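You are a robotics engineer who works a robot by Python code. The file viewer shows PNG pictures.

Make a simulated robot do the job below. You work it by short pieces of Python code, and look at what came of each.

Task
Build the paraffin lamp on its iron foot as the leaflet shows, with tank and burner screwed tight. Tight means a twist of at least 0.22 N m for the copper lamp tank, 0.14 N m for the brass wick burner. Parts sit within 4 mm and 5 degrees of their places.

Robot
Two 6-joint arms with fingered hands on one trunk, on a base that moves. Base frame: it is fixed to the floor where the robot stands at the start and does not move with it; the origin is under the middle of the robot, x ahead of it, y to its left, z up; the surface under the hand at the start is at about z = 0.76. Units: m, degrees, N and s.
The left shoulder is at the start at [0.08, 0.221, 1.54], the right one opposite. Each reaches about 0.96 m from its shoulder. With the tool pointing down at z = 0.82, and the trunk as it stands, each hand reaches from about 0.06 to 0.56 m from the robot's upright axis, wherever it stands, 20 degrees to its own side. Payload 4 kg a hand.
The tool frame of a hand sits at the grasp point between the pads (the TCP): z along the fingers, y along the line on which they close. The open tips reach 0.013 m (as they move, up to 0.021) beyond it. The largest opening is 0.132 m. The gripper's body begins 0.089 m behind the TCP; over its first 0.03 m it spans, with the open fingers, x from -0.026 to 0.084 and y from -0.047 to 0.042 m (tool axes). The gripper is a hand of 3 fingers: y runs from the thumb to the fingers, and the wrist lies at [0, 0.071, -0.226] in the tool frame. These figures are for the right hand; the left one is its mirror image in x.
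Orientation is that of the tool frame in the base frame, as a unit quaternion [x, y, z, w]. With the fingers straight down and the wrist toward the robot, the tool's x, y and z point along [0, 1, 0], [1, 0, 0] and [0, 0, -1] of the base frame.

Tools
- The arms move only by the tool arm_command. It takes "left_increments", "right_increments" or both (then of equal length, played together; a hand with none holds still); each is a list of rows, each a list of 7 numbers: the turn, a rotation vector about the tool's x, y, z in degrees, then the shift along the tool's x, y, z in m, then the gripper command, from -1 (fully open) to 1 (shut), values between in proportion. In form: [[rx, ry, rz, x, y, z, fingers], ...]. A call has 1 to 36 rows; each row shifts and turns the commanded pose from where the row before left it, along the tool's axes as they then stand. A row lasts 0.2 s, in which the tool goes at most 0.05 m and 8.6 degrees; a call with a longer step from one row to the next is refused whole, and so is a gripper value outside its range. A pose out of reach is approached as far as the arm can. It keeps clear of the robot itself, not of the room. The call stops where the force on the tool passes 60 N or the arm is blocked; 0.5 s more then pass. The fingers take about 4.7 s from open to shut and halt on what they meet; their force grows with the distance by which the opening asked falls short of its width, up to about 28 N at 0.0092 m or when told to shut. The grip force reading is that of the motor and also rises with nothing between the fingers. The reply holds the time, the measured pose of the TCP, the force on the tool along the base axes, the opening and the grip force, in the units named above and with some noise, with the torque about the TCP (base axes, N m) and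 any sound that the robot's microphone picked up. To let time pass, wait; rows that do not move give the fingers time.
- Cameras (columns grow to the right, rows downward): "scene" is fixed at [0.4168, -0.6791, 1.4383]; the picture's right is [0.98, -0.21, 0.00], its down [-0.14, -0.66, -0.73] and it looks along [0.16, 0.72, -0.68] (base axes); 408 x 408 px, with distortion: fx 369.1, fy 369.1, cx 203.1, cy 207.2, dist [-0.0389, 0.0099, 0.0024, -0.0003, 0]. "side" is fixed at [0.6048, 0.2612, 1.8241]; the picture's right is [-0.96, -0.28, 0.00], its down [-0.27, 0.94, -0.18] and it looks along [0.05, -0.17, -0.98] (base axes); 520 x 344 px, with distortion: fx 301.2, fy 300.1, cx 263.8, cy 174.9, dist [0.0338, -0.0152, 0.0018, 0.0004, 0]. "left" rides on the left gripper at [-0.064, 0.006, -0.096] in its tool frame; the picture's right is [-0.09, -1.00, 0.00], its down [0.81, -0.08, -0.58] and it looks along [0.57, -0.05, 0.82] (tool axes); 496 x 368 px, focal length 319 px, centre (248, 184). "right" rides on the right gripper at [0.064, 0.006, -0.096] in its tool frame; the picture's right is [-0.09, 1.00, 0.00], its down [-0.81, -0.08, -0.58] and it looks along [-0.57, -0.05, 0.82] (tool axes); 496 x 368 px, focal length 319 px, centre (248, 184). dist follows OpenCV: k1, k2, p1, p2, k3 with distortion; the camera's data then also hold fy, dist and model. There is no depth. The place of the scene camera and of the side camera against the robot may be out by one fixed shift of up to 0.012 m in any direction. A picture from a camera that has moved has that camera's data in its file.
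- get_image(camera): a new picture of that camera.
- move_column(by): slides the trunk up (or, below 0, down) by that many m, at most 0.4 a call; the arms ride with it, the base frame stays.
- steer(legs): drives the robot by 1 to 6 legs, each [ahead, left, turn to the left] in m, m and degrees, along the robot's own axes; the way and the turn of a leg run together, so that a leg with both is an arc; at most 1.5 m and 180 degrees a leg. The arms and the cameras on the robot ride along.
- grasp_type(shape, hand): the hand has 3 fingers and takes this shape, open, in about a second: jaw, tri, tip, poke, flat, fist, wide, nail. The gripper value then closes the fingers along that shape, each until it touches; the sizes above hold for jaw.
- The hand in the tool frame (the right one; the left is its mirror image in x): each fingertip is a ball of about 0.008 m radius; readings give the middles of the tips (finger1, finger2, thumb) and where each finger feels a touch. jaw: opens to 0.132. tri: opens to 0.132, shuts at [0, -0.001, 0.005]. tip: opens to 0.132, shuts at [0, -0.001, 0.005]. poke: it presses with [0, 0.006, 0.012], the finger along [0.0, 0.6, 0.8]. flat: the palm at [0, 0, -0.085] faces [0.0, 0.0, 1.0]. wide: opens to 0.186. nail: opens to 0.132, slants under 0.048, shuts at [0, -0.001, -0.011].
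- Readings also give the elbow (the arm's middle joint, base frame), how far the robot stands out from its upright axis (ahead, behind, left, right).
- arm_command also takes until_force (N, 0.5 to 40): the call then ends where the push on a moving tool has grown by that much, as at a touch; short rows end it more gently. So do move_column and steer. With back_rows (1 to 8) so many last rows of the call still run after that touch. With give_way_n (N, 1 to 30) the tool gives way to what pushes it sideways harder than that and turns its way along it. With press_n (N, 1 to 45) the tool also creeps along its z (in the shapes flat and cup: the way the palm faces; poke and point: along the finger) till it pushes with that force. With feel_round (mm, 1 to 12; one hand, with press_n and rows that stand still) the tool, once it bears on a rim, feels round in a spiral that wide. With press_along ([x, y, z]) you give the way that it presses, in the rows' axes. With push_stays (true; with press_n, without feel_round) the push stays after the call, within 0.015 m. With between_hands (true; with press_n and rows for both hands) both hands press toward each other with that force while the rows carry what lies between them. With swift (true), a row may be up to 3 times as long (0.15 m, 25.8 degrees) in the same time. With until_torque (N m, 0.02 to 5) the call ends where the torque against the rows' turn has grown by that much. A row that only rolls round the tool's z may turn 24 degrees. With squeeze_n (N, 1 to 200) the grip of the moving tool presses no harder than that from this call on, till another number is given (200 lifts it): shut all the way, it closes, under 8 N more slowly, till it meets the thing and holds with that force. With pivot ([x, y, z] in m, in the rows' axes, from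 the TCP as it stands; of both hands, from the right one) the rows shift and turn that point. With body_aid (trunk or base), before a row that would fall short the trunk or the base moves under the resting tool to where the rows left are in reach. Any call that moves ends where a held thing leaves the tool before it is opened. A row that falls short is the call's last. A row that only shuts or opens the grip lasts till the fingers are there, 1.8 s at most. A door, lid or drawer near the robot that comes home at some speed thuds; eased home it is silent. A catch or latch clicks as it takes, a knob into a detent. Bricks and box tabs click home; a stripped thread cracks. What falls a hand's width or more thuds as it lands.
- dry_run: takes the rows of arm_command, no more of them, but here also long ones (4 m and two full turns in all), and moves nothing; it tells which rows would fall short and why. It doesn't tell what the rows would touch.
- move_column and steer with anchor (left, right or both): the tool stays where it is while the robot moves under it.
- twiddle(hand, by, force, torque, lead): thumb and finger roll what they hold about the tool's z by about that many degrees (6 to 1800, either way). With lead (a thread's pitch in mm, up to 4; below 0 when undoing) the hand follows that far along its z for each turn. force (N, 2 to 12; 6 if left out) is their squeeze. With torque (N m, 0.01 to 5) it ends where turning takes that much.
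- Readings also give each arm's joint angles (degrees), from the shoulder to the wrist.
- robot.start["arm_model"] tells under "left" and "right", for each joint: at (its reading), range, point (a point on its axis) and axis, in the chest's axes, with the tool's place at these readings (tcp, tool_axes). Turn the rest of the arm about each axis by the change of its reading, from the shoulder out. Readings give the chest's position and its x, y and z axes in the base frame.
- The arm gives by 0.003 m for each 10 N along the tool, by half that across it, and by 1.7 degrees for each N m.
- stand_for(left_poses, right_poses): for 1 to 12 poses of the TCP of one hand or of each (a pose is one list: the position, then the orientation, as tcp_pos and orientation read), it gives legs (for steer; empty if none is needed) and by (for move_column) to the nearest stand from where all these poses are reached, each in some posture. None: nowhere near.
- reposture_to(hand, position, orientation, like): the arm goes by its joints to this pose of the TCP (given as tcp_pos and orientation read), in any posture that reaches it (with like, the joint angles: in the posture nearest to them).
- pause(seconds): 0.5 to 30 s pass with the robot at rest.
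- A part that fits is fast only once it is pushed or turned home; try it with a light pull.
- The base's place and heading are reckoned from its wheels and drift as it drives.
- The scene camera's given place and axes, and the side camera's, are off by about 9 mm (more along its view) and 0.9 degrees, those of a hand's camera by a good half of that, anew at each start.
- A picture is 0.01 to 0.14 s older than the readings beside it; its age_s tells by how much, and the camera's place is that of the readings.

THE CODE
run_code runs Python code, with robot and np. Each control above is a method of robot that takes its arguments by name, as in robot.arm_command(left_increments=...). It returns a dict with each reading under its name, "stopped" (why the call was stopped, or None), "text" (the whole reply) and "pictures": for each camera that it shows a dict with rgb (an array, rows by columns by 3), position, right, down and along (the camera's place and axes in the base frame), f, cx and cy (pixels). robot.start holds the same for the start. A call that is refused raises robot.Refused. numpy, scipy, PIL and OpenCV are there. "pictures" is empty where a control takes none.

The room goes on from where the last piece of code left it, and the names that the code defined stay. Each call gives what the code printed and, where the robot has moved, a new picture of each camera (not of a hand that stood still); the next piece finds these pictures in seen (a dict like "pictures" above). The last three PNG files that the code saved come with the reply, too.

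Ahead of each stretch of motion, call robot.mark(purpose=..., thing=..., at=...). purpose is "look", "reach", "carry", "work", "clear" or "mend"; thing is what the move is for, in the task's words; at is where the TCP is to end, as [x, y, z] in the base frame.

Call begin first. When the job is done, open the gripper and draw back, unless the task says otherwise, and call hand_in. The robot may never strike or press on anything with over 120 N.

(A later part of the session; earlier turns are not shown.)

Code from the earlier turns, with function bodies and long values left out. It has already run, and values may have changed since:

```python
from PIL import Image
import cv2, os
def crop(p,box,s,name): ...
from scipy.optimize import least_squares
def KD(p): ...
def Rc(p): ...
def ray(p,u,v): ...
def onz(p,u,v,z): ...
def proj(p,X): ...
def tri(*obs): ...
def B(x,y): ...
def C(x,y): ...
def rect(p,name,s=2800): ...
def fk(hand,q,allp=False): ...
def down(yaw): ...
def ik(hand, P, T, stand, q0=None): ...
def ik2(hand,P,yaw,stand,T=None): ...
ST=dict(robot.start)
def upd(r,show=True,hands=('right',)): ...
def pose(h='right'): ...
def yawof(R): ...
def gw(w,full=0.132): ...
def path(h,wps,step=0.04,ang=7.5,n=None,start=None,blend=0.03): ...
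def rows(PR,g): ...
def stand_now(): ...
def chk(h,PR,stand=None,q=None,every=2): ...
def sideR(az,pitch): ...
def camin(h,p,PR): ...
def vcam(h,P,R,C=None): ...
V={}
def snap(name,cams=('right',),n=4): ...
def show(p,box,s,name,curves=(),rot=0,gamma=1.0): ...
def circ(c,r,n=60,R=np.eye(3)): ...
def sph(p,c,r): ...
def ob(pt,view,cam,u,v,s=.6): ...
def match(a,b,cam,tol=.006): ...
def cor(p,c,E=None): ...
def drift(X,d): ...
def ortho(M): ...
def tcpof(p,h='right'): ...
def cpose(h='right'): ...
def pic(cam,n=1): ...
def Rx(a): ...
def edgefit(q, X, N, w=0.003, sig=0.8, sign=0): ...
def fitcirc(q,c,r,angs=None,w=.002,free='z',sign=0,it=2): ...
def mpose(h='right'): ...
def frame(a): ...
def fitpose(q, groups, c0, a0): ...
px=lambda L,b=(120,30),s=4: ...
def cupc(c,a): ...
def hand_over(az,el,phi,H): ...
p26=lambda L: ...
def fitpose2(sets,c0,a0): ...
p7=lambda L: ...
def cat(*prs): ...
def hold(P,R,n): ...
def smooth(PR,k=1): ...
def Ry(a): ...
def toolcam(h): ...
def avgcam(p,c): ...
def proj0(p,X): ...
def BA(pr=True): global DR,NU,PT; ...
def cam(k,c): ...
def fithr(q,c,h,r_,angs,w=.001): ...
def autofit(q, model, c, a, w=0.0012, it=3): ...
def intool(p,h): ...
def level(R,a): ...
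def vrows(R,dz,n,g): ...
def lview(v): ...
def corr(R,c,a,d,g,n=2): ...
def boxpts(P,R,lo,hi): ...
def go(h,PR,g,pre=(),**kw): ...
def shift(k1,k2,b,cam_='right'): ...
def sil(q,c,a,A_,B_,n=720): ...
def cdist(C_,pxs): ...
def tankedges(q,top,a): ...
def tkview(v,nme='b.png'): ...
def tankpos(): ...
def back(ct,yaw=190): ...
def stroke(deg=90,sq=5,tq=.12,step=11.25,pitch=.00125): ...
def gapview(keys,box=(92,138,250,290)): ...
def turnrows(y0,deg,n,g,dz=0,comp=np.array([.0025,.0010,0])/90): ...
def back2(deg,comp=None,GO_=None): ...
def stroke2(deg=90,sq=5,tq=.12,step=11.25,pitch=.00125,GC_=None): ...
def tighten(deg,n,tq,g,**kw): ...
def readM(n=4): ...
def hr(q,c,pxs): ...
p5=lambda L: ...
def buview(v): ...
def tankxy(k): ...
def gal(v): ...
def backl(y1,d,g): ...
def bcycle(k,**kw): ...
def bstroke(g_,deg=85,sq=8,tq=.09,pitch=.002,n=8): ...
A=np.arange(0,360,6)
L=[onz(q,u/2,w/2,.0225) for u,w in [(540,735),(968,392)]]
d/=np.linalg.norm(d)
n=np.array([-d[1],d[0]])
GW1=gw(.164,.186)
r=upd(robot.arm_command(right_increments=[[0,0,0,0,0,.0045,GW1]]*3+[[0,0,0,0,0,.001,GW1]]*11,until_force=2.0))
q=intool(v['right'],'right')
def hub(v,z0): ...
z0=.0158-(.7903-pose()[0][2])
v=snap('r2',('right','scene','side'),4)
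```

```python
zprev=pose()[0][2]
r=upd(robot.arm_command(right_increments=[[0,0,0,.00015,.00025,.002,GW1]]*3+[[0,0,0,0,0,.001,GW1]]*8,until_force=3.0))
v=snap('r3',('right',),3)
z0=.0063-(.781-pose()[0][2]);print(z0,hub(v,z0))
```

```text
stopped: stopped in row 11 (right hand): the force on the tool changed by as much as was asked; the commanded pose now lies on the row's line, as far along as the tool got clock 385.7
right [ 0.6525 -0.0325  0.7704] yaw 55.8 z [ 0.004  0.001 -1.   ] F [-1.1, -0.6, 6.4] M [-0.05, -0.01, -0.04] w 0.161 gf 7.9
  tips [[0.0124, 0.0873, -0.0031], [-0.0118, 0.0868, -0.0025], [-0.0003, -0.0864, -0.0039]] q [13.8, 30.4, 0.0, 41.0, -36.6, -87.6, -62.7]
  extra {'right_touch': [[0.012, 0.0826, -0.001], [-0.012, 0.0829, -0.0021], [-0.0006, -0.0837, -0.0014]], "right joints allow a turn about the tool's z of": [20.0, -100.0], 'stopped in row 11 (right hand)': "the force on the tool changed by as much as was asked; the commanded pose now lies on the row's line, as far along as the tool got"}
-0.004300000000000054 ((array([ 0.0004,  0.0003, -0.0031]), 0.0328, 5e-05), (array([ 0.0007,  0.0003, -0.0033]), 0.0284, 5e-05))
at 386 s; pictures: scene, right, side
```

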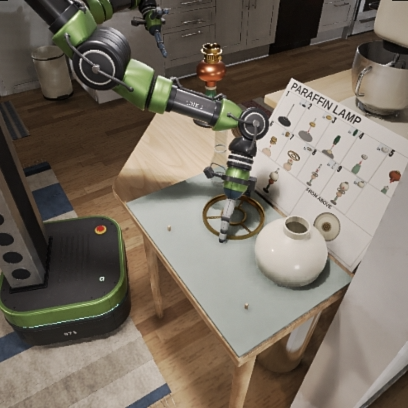

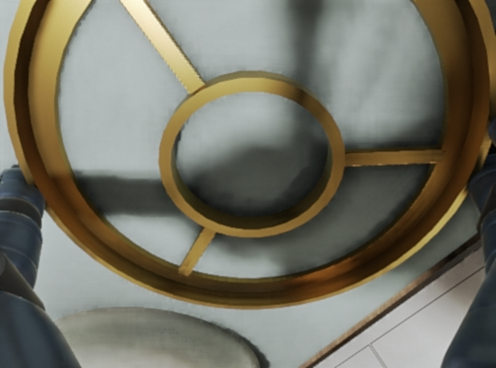

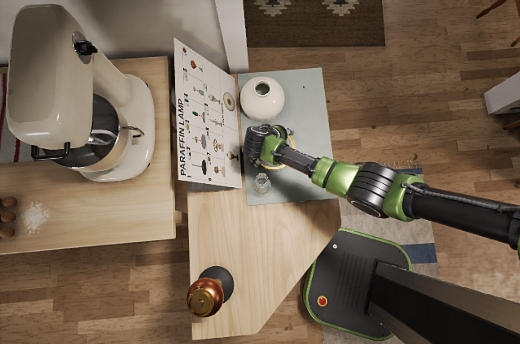

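```python
GR=gw(.140,.186)
r=upd(robot.arm_command(right_increments=[[0,0,0,0,0,-.0008,GR],[0,0,0,0,0,0,GR]],squeeze_n=12))
if ST['right_width']>.148 and ST['right_grip_force']>6:
    robot.mark(purpose='carry',thing='brass shade ring',at=[.713,.4725,1.007])
    R=pose()[1]
    r=upd(robot.arm_command(right_increments=vrows(R,.004,2,GR)+vrows(R,.008,3,GR)))
v=snap('r4',('right',),3)
print(hub(v,-.002))
```

```text
stopped: None clock 386.6
right [ 0.6526 -0.0345  0.7727] yaw 55.8 z [ 0.002 -0.001 -1.   ] F [1.1, -0.4, 4.9] M [-0.09, 0.03, -0.01] w 0.1597 gf 11.7
  tips [[0.012, 0.0863, -0.0033], [-0.0114, 0.0865, -0.0022], [-0.0003, -0.0858, -0.003]] q [13.8, 30.2, 0.0, 41.5, -36.6, -87.8, -62.8]
  extra {'right_touch': [[0.011, 0.0798, -0.0044], [-0.0114, 0.0802, -0.0037], [0.0, -0.0786, -0.0039]], "right joints allow a turn about the tool's z of": [20.0, -100.0]}
stopped: stopped in row 5 (right hand): the held thing left the tool; the commanded pose is now the measured one clock 388.0
right [ 0.6509 -0.0328  0.8015] yaw 55.8 z [ 0.  0. -1.] F [0.5, -0.3, -0.4] M [0.01, -0.03, 0.0] w 0.1411 gf 0.1
  tips [[0.0111, 0.0766, 0.0023], [-0.0127, 0.0774, 0.003], [-0.0002, -0.0775, 0.002]] q [13.8, 27.0, 0.0, 52.2, -36.7, -93.9, -67.4]
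  extra {"right joints allow a turn about the tool's z of": [100.0, -90.0], 'stopped in row 5 (right hand)': 'the held thing left the tool; the commanded pose is now the measured one'}
((array([ 0.0017,  0.0017, -0.0035]), 0.0328, 0.00071), (array([ 0.0042,  0.0042, -0.0048]), 0.0284, 0.00049))
at 388 s; pictures: scene, right, side
```

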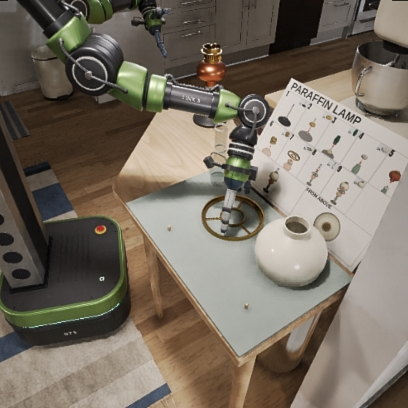

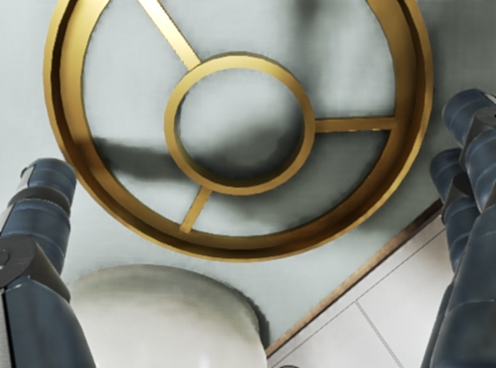

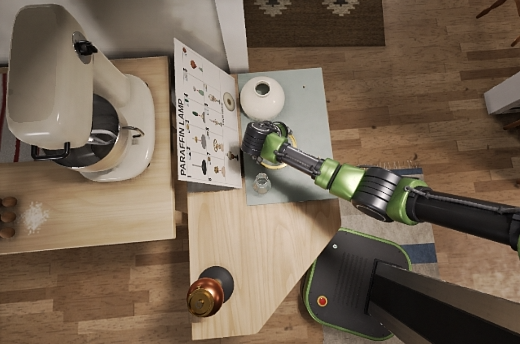

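```python
print(r['text'][-600:])
print([(k,V[k][h]['tips'][:,2].round(3)) for k in V for h in ('left','right') if h in V[k] and 'tips' in V[k][h] and V[k][h]['tips'][:,2].min()<-.002])
v=V['r4'];q=intool(v['right'],'right')
c=onz(q,240,127,.026);h1=fitcirc(q,c,.0328,angs=A,free='z',w=.0015,it=6);print(h1);c=h1[0]
for p in [(390,124),(187,230),(152,0)]:
    w=onz(q,*p,c[2]+.004)-c;print(w,np.degrees(np.arctan2(w[1],w[0])))
q3=intool(V['r3']['right'],'right');c3=np.array([.0005,.0003,-.0032])
show(q3,(150,60,400,320),4,'a.png',[circ(c3,.0284),circ(c3+[0,0,.007],.0284),circ(c3-[0,0,.003],.076,120),circ(c3+[0,0,.004],.076,120),circ(c3+[0,0,.004],.0675,120)],gamma=.55)
```

```text
111, 0.0766, 0.0023], [-0.0127, 0.0774, 0.003], [-0.0002, -0.0775, 0.002]]
right_joint angles: [13.8, 27.0, 0.0, 52.2, -36.7, -93.9, -67.4]
right_elbow: [0.3621, 0.0963, 1.1311]
right joints allow a turn about the tool's z of: [100.0, -90.0]
trunk travel left (down, up): [-0.699, 0.141]
robot x, y, heading: [0.0842, 0.3703, -0.2]
stands out: [0.66, 0.29, 0.608, 0.479]
chest position: [0.099, 0.3774, 1.4486]
chest axes: [[1.0, -0.0033, -0.0093], [0.0032, 1.0, -0.007], [0.0093, 0.007, 0.9999]]
stopped in row 5 (right hand): the held thing left the tool; the commanded pose is now the measured one
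[('cup6', array([-0.005, -0.005, -0.006])), ('cup7', array([-0.01 , -0.012, -0.013])), ('cup8', array([-0.011, -0.011, -0.012])), ('cup9', array([-0.011, -0.011, -0.012])), ('cup10', array([-0.01 , -0.011, -0.013])), ('cup11', array([-0.01 , -0.011, -0.013])), ('r0', array([-0.012, -0.012, -0.014])), ('r1', array([-0.007, -0.006, -0.008])), ('r2', array([-0.006, -0.005, -0.006])), ('r3', array([-0.003, -0.002, -0.004]))]
(array([-0.0018, -0.0047,  0.0366]), 0.0328, 0.00053)
[-0.0061  0.0704  0.004 ] 94.98835832939376
[-0.0633 -0.039   0.004 ] -148.33412857086122
[ 0.0548 -0.0276  0.004 ] -26.702256392115288
at 388 s; pictures: a.png
```

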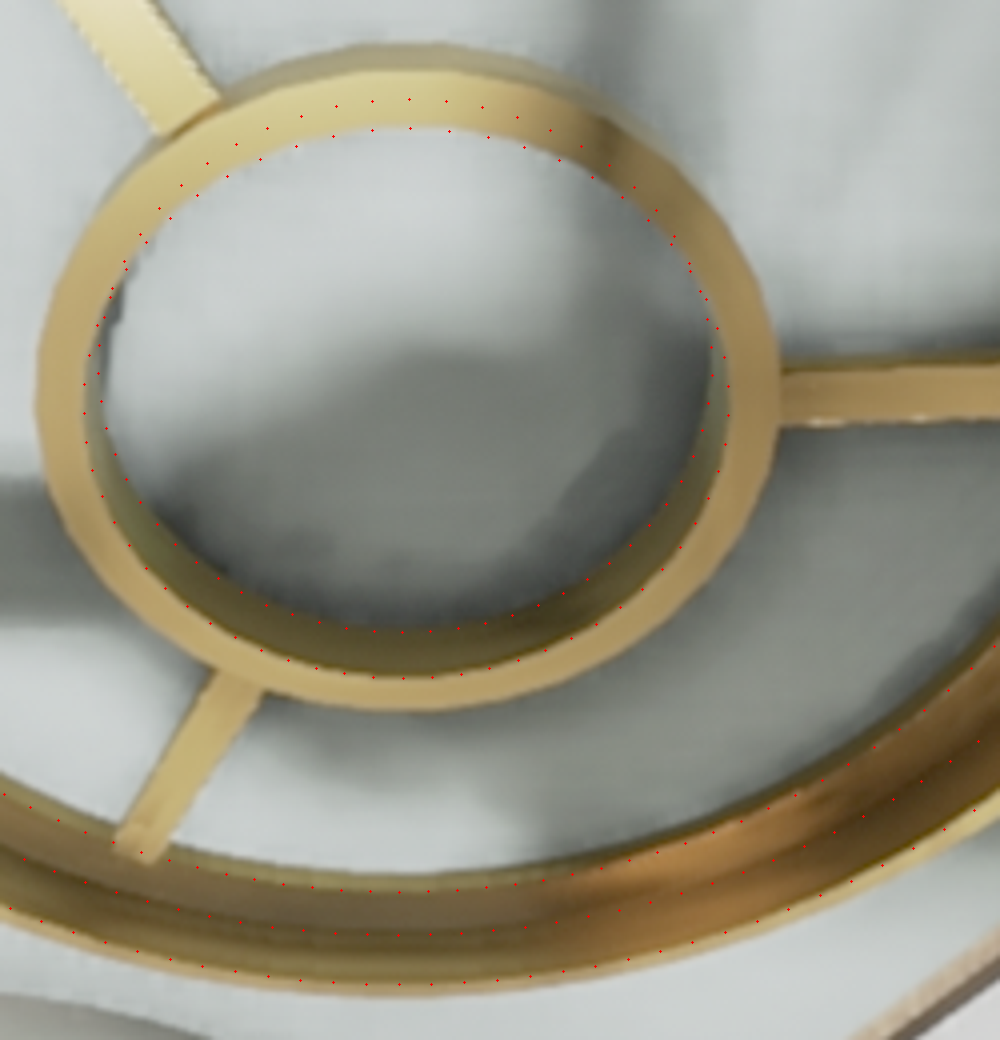

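```python
for k in V:
    if k.startswith('cup'):
        for h in ('right','left'):
            if h in V[k] and 'tips' in V[k][h]: print(k,h,list(V[k]),V[k][h]['tcp'][0],round(yawof(V[k][h]['tcp'][1])),V[k][h]['tcp'][1][:,2].round(2),V[k][h]['tips'].round(4).tolist())
ks=[k for k in V if k.startswith('cup') and 'right' in V[k]][:12]
ims=[V[k]['right']['rgb'] for k in ks];ims+= [0*ims[0]]*(12-len(ims))
Image.fromarray(np.vstack([np.hstack(ims[i:i+3]) for i in (0,3,6,9)])).save('a.png');print(ks)
```

```text
cup1 right ['right', 'left', 'scene', 'side'] [ 0.5729 -0.2023  0.9066] 42 [-0.  0. -1.] [[0.0119, 0.046, 0.0056], [-0.0122, 0.0464, 0.006], [0.0003, -0.0459, 0.0042]]
cup1 left ['right', 'left', 'scene', 'side'] [0.5032 0.3199 1.093 ] -81 [ 0.21 -0.97 -0.14] [[-0.0119, 0.0739, 0.0051], [0.012, 0.0739, 0.0048], [-0.0005, -0.0742, 0.0043]]
cup2 right ['right', 'left'] [ 0.573  -0.2041  0.7957] 42 [-0.  0. -1.] [[0.0119, 0.046, 0.0056], [-0.0122, 0.0464, 0.006], [0.0003, -0.0459, 0.0042]]
cup2 left ['right', 'left'] [0.5033 0.3186 0.9847] -80 [ 0.21 -0.97 -0.14] [[-0.0119, 0.0739, 0.0051], [0.012, 0.0739, 0.0048], [-0.0005, -0.0742, 0.0043]]
cup3 right ['right'] [ 0.5756 -0.2085  0.7818] 42 [ 0.01  0.01 -1.  ] [[0.0111, 0.0385, 0.005], [-0.011, 0.0387, 0.005], [-0.0004, -0.0392, 0.0037]]
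cup4 right ['right'] [ 0.5751 -0.2087  0.7822] 42 [ 0.02  0.01 -1.  ] [[0.0124, 0.0271, 0.0054], [-0.0129, 0.0258, 0.0048], [-0.0003, -0.0281, 0.0036]]
cup5 right ['right', 'left'] [ 0.5755 -0.2094  0.7996] 42 [ 0.02  0.01 -1.  ] [[0.0121, 0.0181, 0.0048], [-0.0118, 0.0175, 0.0053], [-0.0005, -0.0185, 0.0043]]
cup5 left ['right', 'left'] [0.5034 0.3186 0.9843] -79 [ 0.21 -0.97 -0.14] [[-0.0119, 0.0739, 0.0051], [0.012, 0.0739, 0.0048], [-0.0005, -0.0742, 0.0043]]
cup6 right ['right', 'left'] [ 0.5754 -0.2094  0.7995] 42 [ 0.02  0.01 -1.  ] [[0.012, 0.035, -0.0047], [-0.0122, 0.0352, -0.005], [0.0001, -0.0366, -0.006]]
cup6 left ['right', 'left'] [0.5035 0.3186 0.9842] -79 [ 0.21 -0.97 -0.14] [[-0.0119, 0.0739, 0.0051], [0.012, 0.0739, 0.0048], [-0.0005, -0.0742, 0.0043]]
cup7 right ['right'] [ 0.5761 -0.2093  0.7725] 42 [ 0.01  0.01 -1.  ] [[0.0116, 0.0255, -0.0103], [-0.012, 0.0251, -0.0115], [-0.0005, -0.0251, -0.0129]]
cup8 right ['right'] [ 0.5737 -0.2116  0.7673] 42 [ 0.02  0.   -1.  ] [[0.0125, 0.0303, -0.0112], [-0.0112, 0.0303, -0.0113], [0.0003, -0.0317, -0.0121]]
cup9 right ['right'] [ 0.5736 -0.2119  0.7668] 42 [ 0.02  0.01 -1.  ] [[0.0117, 0.0291, -0.0107], [-0.0115, 0.027, -0.0108], [-0.0001, -0.0281, -0.0122]]
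cup10 right ['right'] [ 0.5744 -0.2118  0.7846] 42 [ 0.02  0.01 -1.  ] [[0.0115, 0.0239, -0.0104], [-0.0118, 0.0217, -0.0109], [-0.0008, -0.0222, -0.0127]]
cup11 right ['right', 'side'] [ 0.5744 -0.2118  0.7846] 42 [ 0.02  0.01 -1.  ] [[0.0115, 0.0239, -0.0104], [-0.0118, 0.0217, -0.0109], [-0.0008, -0.0222, -0.0127]]
cup12 right ['right'] [ 0.5736 -0.2118  0.7841] 28 [-0.  0. -1.] [[0.0118, 0.0371, 0.005], [-0.0123, 0.0371, 0.0052], [-0.0001, -0.0382, 0.0038]]
cup13 right ['right'] [ 0.5233 -0.2402  0.7769] 28 [ 0.18  0.09 -0.98] [[0.0119, 0.0377, 0.0055], [-0.0123, 0.0371, 0.0052], [-0.0001, -0.0382, 0.0038]]
cup14 right ['right'] [ 0.5228 -0.2392  0.776 ] 28 [ 0.18  0.09 -0.98] [[0.0121, 0.0303, 0.0045], [-0.0117, 0.0296, 0.0047], [-0.0002, -0.0268, 0.0024]]
cup15 right ['right'] [ 0.5337 -0.2278  0.798 ] 28 [ 0.18  0.09 -0.98] [[0.0118, 0.023, 0.005], [-0.0124, 0.0228, 0.0047], [0.0001, -0.0239, 0.0038]]
cup16 right ['right', 'side', 'scene'] [ 0.5337 -0.2278  0.798 ] 28 [ 0.18  0.09 -0.98] [[0.0118, 0.023, 0.005], [-0.0124, 0.0228, 0.0047], [0.0001, -0.0239, 0.0038]]
cup17 right ['right'] [ 0.5251 -0.2287  0.7968] 36 [ 0.12  0.09 -0.99] [[0.0117, 0.019, 0.0053], [-0.0121, 0.019, 0.0052], [0.0003, -0.0201, 0.0041]]
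cup18 right ['right'] [ 0.5252 -0.2291  0.7972] 38 [ 0.12  0.1  -0.99] [[0.0121, 0.0121, 0.0054], [-0.0121, 0.0135, 0.0055], [0.0003, -0.0132, 0.0035]]
['cup1', 'cup2', 'cup3', 'cup4', 'cup5', 'cup6', 'cup7', 'cup8', 'cup9', 'cup10', 'cup11', 'cup12']
at 388 s; pictures: a.png
```

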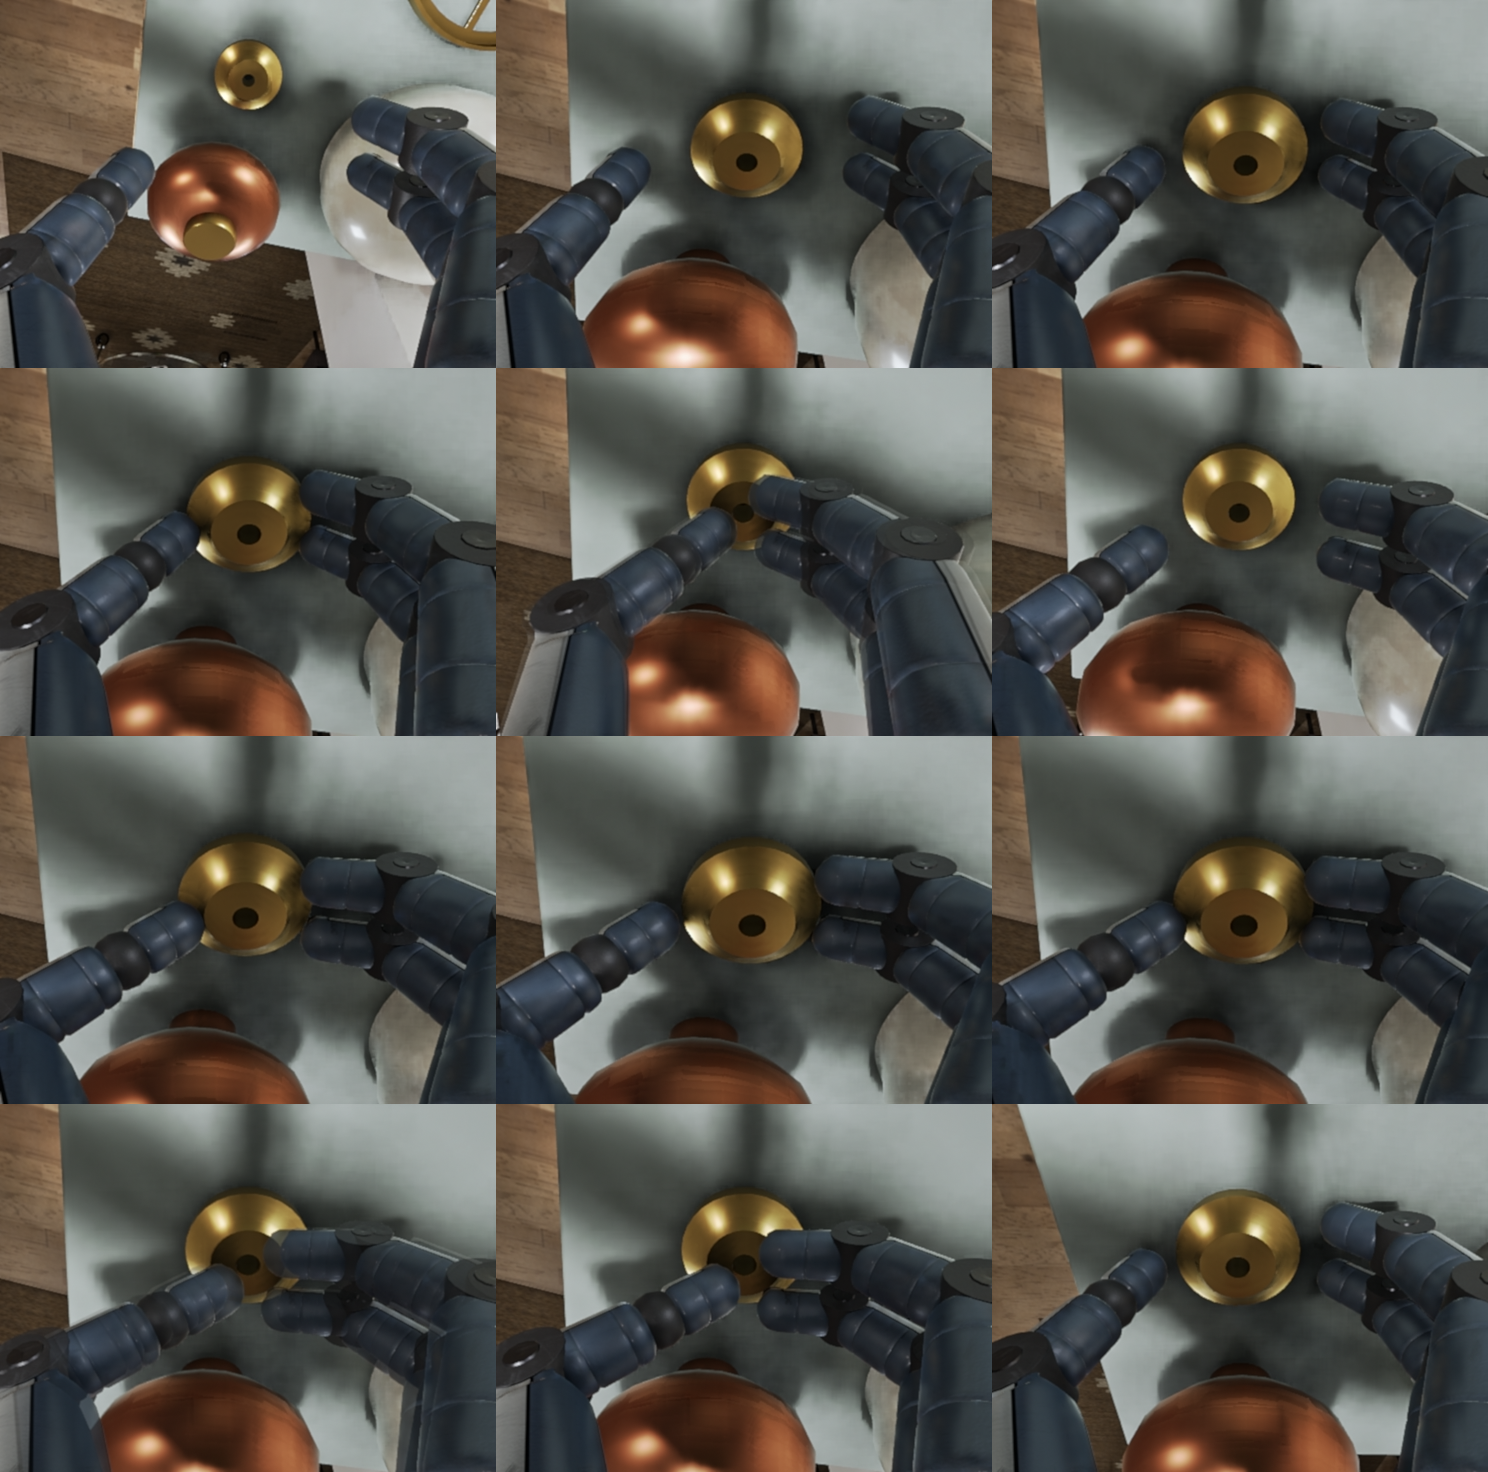

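```python
v=snap('r5',('right','scene','side'),4)
qs=cam('r5','side');qc=cam('r5','scene')
for nm,p,z in [('mat near-left',(338,198.5),.768),('mat far-left',(247,205.5),.768),('mat near-right',(321,68),.768),('table c1',(340.5,228),.762),('table c2',(258,332),.762),('peg',(318,158),.775)]: print(nm,onz(qs,*p,z))
for nm,p,z in [('mat near-left',(127,203),.768),('mat far-left',(224,166),.768),('table c1',(113,187),.762),('peg',(169,231),.768)]: print(nm,onz(qc,*p,z))
WP=[(.650,-.038),(.615,-.025),(.5605,.0275),(.522,.10),(.525,.18)]
show(qs,(220,100,370,260),6,'a.png',[circ([*w,.77],.079) for w in WP],gamma=.9)
show(qc,(100,140,280,260),6,'b.png',[circ([*w,.77],.079) for w in WP],gamma=.9)
q=intool(v['right'],'right')
for z in (.024,.027,.03):
    c=onz(q,240,127,z);print(fitcirc(q,c,.0328,angs=A,free='z',w=.001,it=6),fitcirc(q,c,.0284,angs=A,free='z',w=.001,it=6))
for y in (0,10,20,30,45,56):
    print(y,[(ik2('right',np.array([.525,.18,z]),y,stand_now())[0][5].round(),ik2('right',np.array([.525,.18,z]),y,stand_now())[1].round(3)) for z in (.777,.80,.85)])
```

```text
mat near-left [0.3856 0.0824 0.768 ]
mat far-left [0.684  0.1929 0.768 ]
mat near-right [ 0.5624 -0.3829  0.768 ]
table c1 [0.3528 0.1785 0.762 ]
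table c2 [0.5346 0.5739 0.762 ]
peg [ 0.4885 -0.038   0.775 ]
mat near-left [0.3898 0.0781 0.768 ]
mat far-left [0.6846 0.183  0.768 ]
table c1 [0.3555 0.1611 0.762 ]
peg [ 0.4835 -0.0469  0.768 ]
(array([ 0.    , -0.0046,  0.0342]), 0.0328, 0.00029) (array([ 0.0066, -0.005 ,  0.0181]), 0.0284, 0.00042)
(array([ 0.    , -0.0042,  0.0339]), 0.0328, 0.00024) (array([ 0.0043, -0.0037,  0.0289]), 0.0284, 0.00036)
(array([ 0.0001, -0.0047,  0.034 ]), 0.0328, 0.00035) (array([ 0.0043, -0.0037,  0.0289]), 0.0284, 0.00038)
0 [(np.float64(-115.0), np.float64(0.153)), (np.float64(-115.0), np.float64(0.226)), (np.float64(-115.0), np.float64(0.365))]
10 [(np.float64(-115.0), np.float64(0.152)), (np.float64(-115.0), np.float64(0.226)), (np.float64(-115.0), np.float64(0.364))]
20 [(np.float64(-115.0), np.float64(0.136)), (np.float64(-115.0), np.float64(0.208)), (np.float64(-115.0), np.float64(0.346))]
30 [(np.float64(-115.0), np.float64(0.104)), (np.float64(-115.0), np.float64(0.174)), (np.float64(-115.0), np.float64(0.31))]
45 [(np.float64(-115.0), np.float64(0.029)), (np.float64(-115.0), np.float64(0.096)), (np.float64(-115.0), np.float64(0.227))]
56 [(np.float64(-113.0), np.float64(0.0)), (np.float64(-115.0), np.float64(0.022)), (np.float64(-115.0), np.float64(0.149))]
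at 388 s; pictures: a.png, b.png
```

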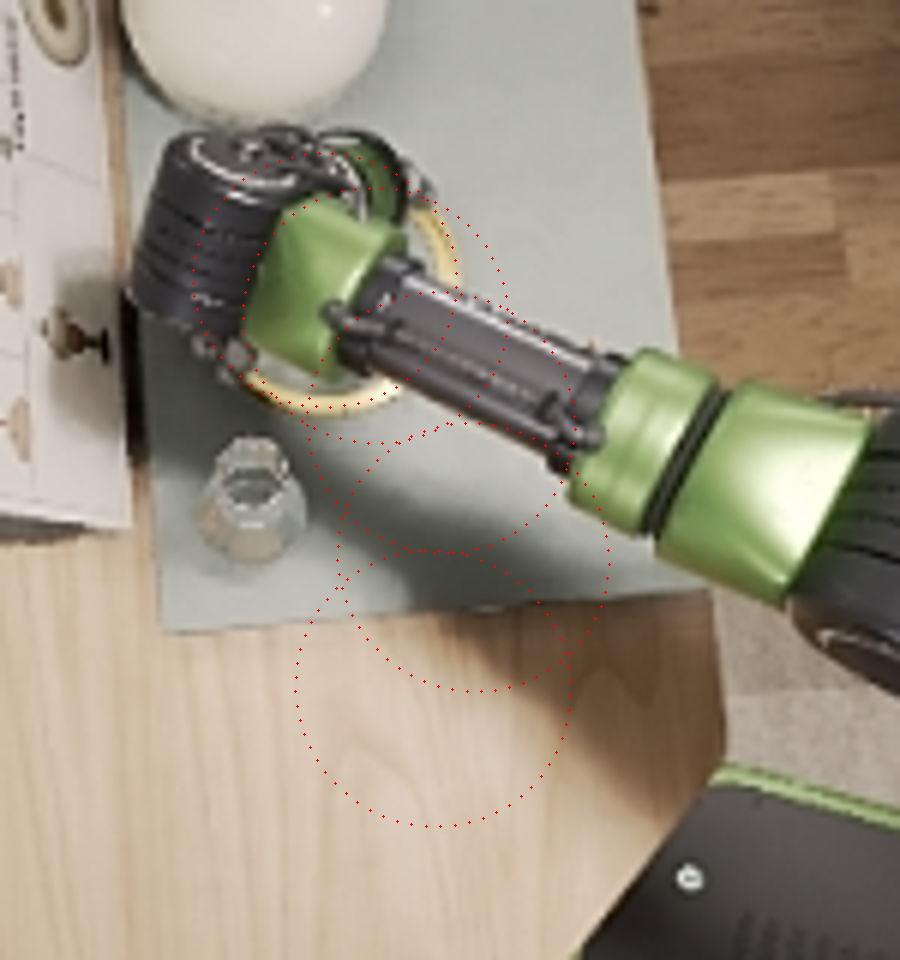

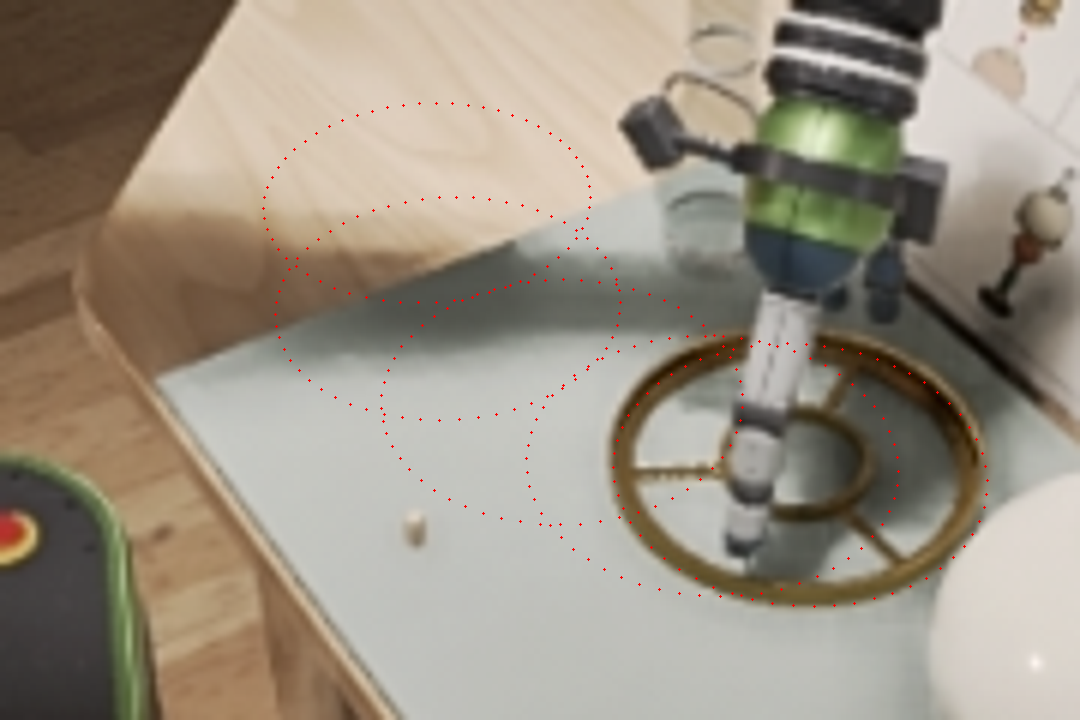

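```python
def hubpts(q,pts,r_=.0328):
    rs=[ray(q,*p) for p in pts];o=rs[0][0];D=np.array([d for _,d in rs])
    def f(x): Y=o+D*((x[2]-o[2])/D[:,2:]);return np.linalg.norm(Y[:,:2]-x[:2],axis=1)-r_
    x0=o+D.mean(0)*.14
    return least_squares(f,x0).x
c=hubpts(q,[(165,128),(316,124),(240,57),(240,196)]);print(c)
h1=fitcirc(q,c,.0328,angs=A,free='z',w=.001,it=6);print(h1,fitcirc(q,c,.0284,angs=A,free='z',w=.001,it=6))
P,R=mpose();RC=P+R@h1[0];print(RC)
E0,E1=np.array([.388,.080]),np.array([.684,.188]);ED=(E1-E0)/np.linalg.norm(E1-E0);EN=np.array([-ED[1],ED[0]])
CH=np.array([.6525,.1135]);PEG=np.array([.485,-.043])
WP=[(.605,-.017),(.556,.024),(.522,.09),(.515,.165)]
PR=smooth(path('right',[([*w,.784],down(y)) for w,y in zip(WP,(58,61,64,68))],step=.014,start=(np.r_[RC[:2],.784],down(56))),3)
print(len(PR[0]),np.linalg.norm(PR[0][:,:2]-CH,axis=1).min(),np.linalg.norm(PR[0][:,:2]-PEG,axis=1).min(),(PR[0][-1,:2]-E0)@EN)
chk('right',PR,every=4)
```

```text
[-0.0005 -0.0042  0.0273]
(array([-0.0001, -0.0046,  0.0275]), 0.0328, 5e-05) (array([ 0.0001, -0.0046,  0.0274]), 0.0284, 6e-05)
[ 0.649  -0.0372  0.7746]
21 0.12675349682049988 0.10041175643333496 0.03632009408699704
0 [ 0.649 -0.037  0.784] [ 13.  30.   0.  43. -37. -90. -64.] 0.0
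4 [ 0.606 -0.016  0.784] [ 12.  19.   0.  61. -37. -95. -69.] 0.0
8 [0.564 0.019 0.784] [  9.  10.   0.  74. -38. -98. -70.] 0.0
12 [0.535 0.065 0.784] [   3.    4.    0.   81.  -37. -102.  -68.] 0.0
16 [0.52  0.117 0.784] [  -5.    2.    0.   84.  -35. -105.  -64.] 0.0
20 [0.515 0.165 0.784] [ -12.    1.    0.   84.  -34. -108.  -60.] 0.0
at 388 s; pictures: none, as the robot has not moved
```

```python
robot.mark(purpose='mend',thing='brass shade ring',at=[.515,.165,.783])
GS=gw(.009,.186)
PR=path('right',[([*(RC[:2]-.002*down(56)[:2,1]),.795],down(56))],n=6,start=mpose())
upd(robot.arm_command(right_increments=rows(PR,GS)+[[0,0,0,0,0,0,GS]]*2))
v=snap('r6',('right',),3);print(hub(v,.021))
show(v['right'],(100,0,400,260),3,'a.png',gamma=.8)
```

```text
stopped: None clock 391.2
right [ 0.6466 -0.0394  0.7961] yaw 55.8 z [ 0.  0. -1.] F [0.4, -0.2, 0.1] M [-0.01, 0.02, 0.01] w 0.0099 gf 0.1
  tips [[0.0118, 0.0136, 0.0047], [-0.0125, 0.0117, 0.005], [0.0003, -0.0124, 0.0044]] q [14.5, 26.9, 0.0, 51.2, -36.9, -92.6, -67.3]
  extra {'left_mean force': [-0.09, -0.08, 0.12], 'right_mean force': [-0.03, 0.1, -0.16], "right joints allow a turn about the tool's z of": [60.0, -90.0]}
((array([-0.0004,  0.0021,  0.0212]), 0.0328, 0.00016), (array([-0.0004,  0.002 ,  0.0213]), 0.0284, 0.00017))
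at 391 s; pictures: scene, right, side, a.png
```

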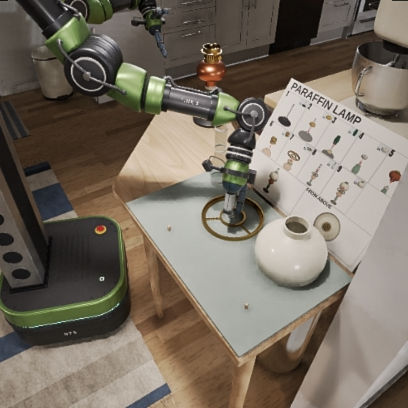

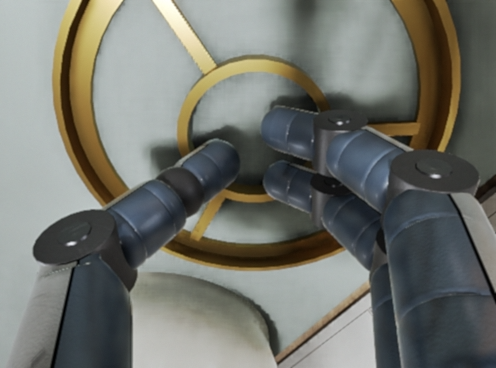

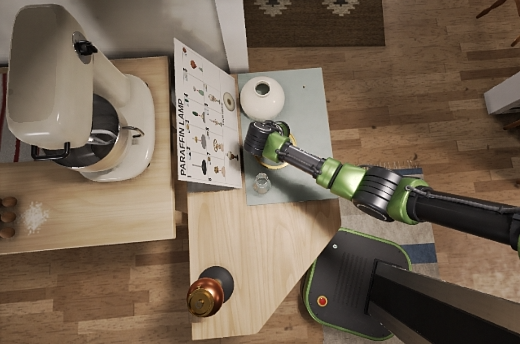

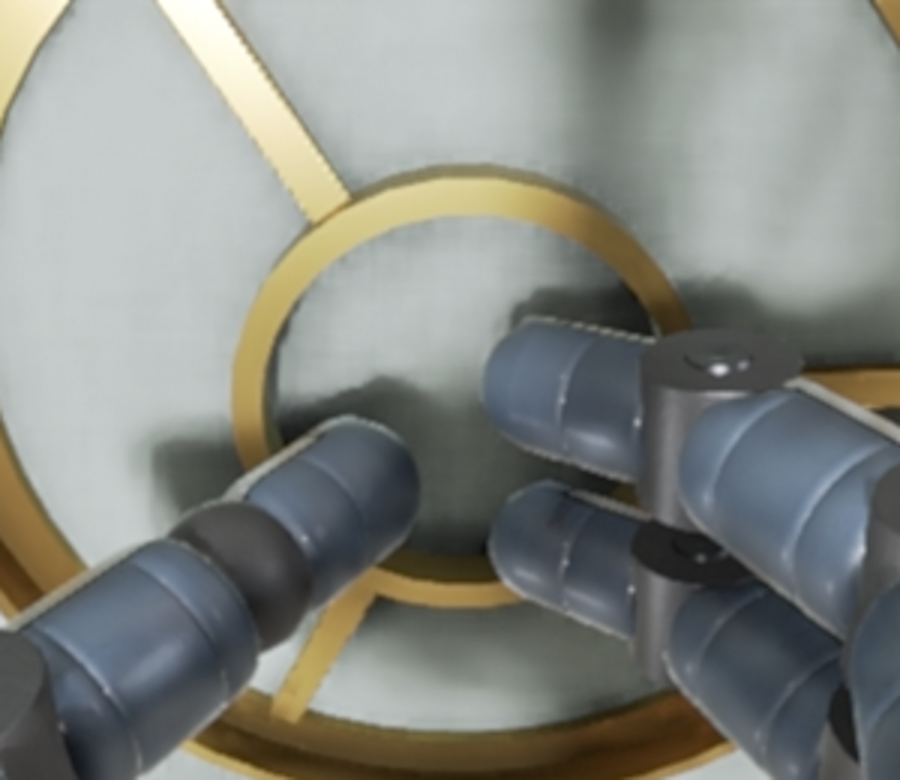

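```python
upd(robot.arm_command(right_increments=[[0,0,0,0,0,.004,GS]]*2+[[0,0,0,0,0,.0025,GS]]*2,until_force=6))
P,R=mpose();zD=P[2];v=snap('r7',('right',),2);print(hub(v,.008))
if ST['right_ft_force'][2]<2.5:
    PR=smooth(path('right',[([*w,zD],down(y)) for w,y in zip([(.602,-.018),(.555,.024)],(58,61))],step=.008,start=(P,R)),3)
    go('right',PR,GS,until_force=9)
v=snap('r8',('right','side','scene'),3)
show(v['right'],(0,0,496,368),2,'a.png',gamma=.8)
```

```text
stopped: None clock 392.4
right [ 0.6466 -0.0391  0.7823] yaw 55.8 z [-0.002 -0.001 -1.   ] F [0.4, 0.5, 0.3] M [0.0, -0.02, 0.0] w 0.0096 gf 0.1
  tips [[0.0118, 0.0136, 0.0047], [-0.0125, 0.0117, 0.005], [0.0003, -0.0124, 0.0044]] q [14.4, 28.0, 0.0, 47.1, -36.8, -90.3, -65.5]
  extra {"right joints allow a turn about the tool's z of": [40.0, -90.0]}
((array([-0.0011,  0.0022,  0.0079]), 0.0328, 0.00016), (array([-0.0009,  0.0023,  0.0078]), 0.0284, 0.00016))
stopped: None clock 397.4
right [0.5547 0.0246 0.7851] yaw 61.2 z [ 0.002  0.001 -1.   ] F [0.9, -0.7, 0.0] M [0.02, -0.02, -0.01] w 0.0095 gf 0.0
  tips [[0.0118, 0.0136, 0.0047], [-0.0125, 0.0117, 0.005], [0.0003, -0.0124, 0.0044]] q [9.1, 7.0, 0.0, 77.6, -37.2, -97.7, -71.0]
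  extra {'right_touch': [[0.0177, 0.0158, 0.0077], None, None], "right joints allow a turn about the tool's z of": [40.0, -90.0]}
at 397 s; pictures: scene, right, side, a.png
```

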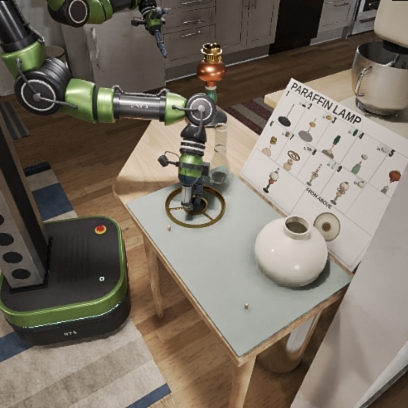

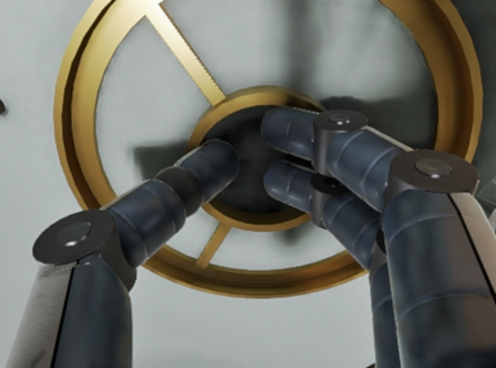

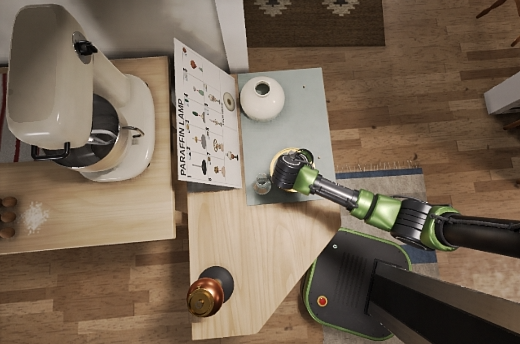

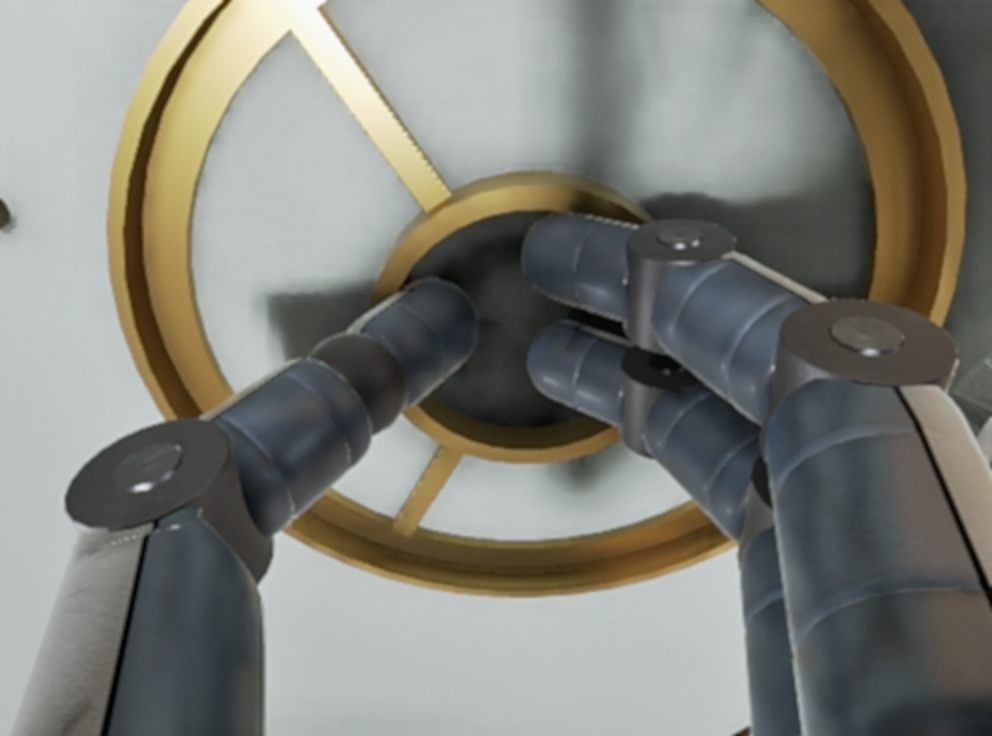

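```python
q=intool(v['right'],'right')
c=hubpts(q,[(188,150),(200,125),(265,91),(315,108),(260,231),(300,221)]);print(c)
P,R=mpose();print(P)
dz=min(max(c[2]-.008,0),.002)
W1=E0+ED*.139+EN*.002
PR=smooth(path('right',[([.532,.065,P[2]-dz],down(63)),([*W1,P[2]-dz],down(66))],step=.008,start=(P,R)),3)
print(W1,np.linalg.norm(PR[0][:,:2]-CH,axis=1).min())
go('right',PR,GS,until_force=9)
v=snap('r9',('right',),3)
show(v['right'],(0,0,496,368),2,'a.png',gamma=.8)
```

```text
[-0.0101  0.0051  0.0121]
[0.5545 0.0247 0.7845]
[0.5179 0.1295] 0.1281188977953156
stopped: None clock 402.4
right [0.5183 0.129  0.7831] yaw 66.0 z [ 0.001 -0.004 -1.   ] F [0.7, -1.3, 2.5] M [-0.1, 0.01, 0.0] w 0.0096 gf 0.1
  tips [[0.0118, 0.0136, 0.0047], [-0.0125, 0.0117, 0.005], [0.0003, -0.0124, 0.0044]] q [-6.6, 0.0, 0.0, 85.6, -35.1, -104.8, -62.7]
  extra {'right_touch': [None, [-0.0147, 0.0118, 0.0137], [0.0029, -0.0137, 0.014]], "right joints allow a turn about the tool's z of": [20.0, -100.0]}
at 402 s; pictures: scene, right, side, a.png
```

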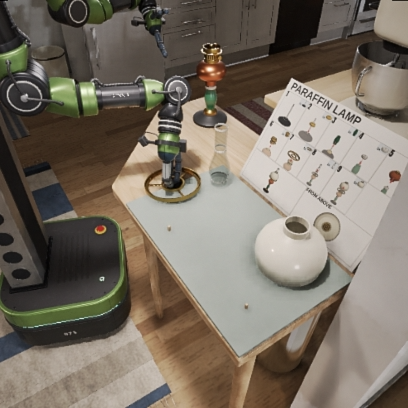

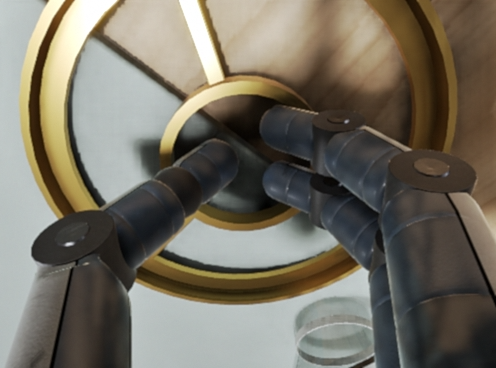

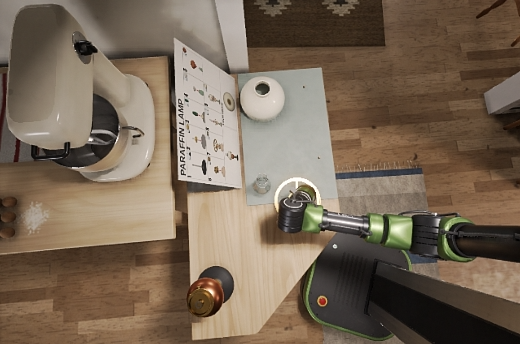

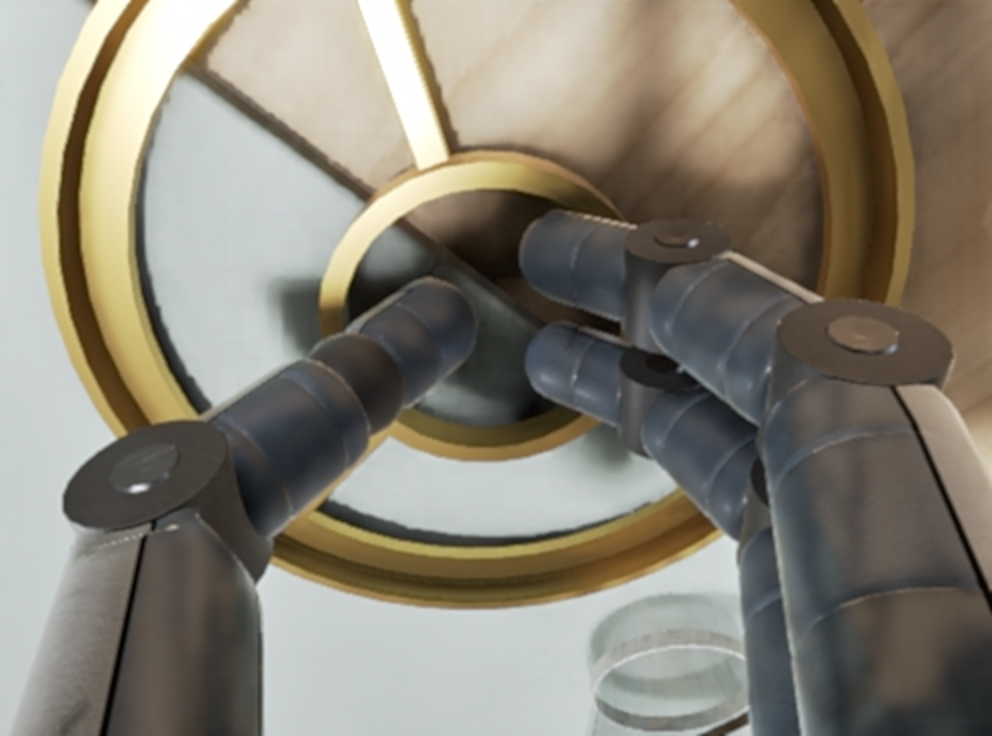

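```python
q=intool(v['right'],'right');P,R=mpose()
c=hubpts(q,[(160,153),(175,110),(240,81),(285,92),(240,230),(290,215)]);print('hub',c,((P+R@c)[:2]-E0)@EN)
Ee=[P+R@onz(q,u,w,.0142) for u,w in [(93,36),(178,102),(215,130),(265,168)]];off=[(e[:2]-E0)@EN for e in Ee];print(off,(P[:2]-E0)@EN)
w=onz(q,190,2,c[2]+.003)-c;print('spoke az',np.degrees(np.arctan2(*(R@w)[[1,0]])))
e=np.mean(off[:2]);s0_=(P[:2]-E0)@EN
Wa=P[:2]+EN*(e+.019-s0_);Wb=P[:2]+EN*(e+.029-s0_);Wc=P[:2]+EN*(e+.048-s0_)
PR=path('right',[([*Wa,P[2]+.0003],down(67)),([*Wb,P[2]-.004],down(68)),([*Wc,P[2]-.004],down(70))],step=.005,start=(P,R))
go('right',PR,GS,until_force=9)
v=snap('r10',('right',),3)
show(v['right'],(0,0,496,368),2,'a.png',gamma=.8)
```

```text
hub [-0.0036 -0.0032  0.007 ] -0.0030861429690682354
[np.float64(0.00017630787023647628), np.float64(-0.0007329746858411999), np.float64(-0.0009561500164822085), np.float64(-0.0013596553165812159)] 0.0018123467395530365
spoke az 165.8093779659053
stopped: None clock 405.8
right [0.5031 0.1725 0.7774] yaw 69.9 z [-0.003  0.005 -1.   ] F [0.3, -0.4, 1.6] M [0.03, -0.03, 0.03] w 0.0086 gf 0.0
  tips [[0.0118, 0.0136, 0.0047], [-0.0117, 0.0129, 0.005], [0.0004, -0.0128, 0.006]] q [-13.5, -1.7, 0.0, 86.6, -33.4, -106.2, -60.0]
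  extra {'right_touch': [[0.0133, 0.0222, 0.0053], None, None], "right joints allow a turn about the tool's z of": [20.0, -110.0]}
at 406 s; pictures: scene, right, side, a.png
```

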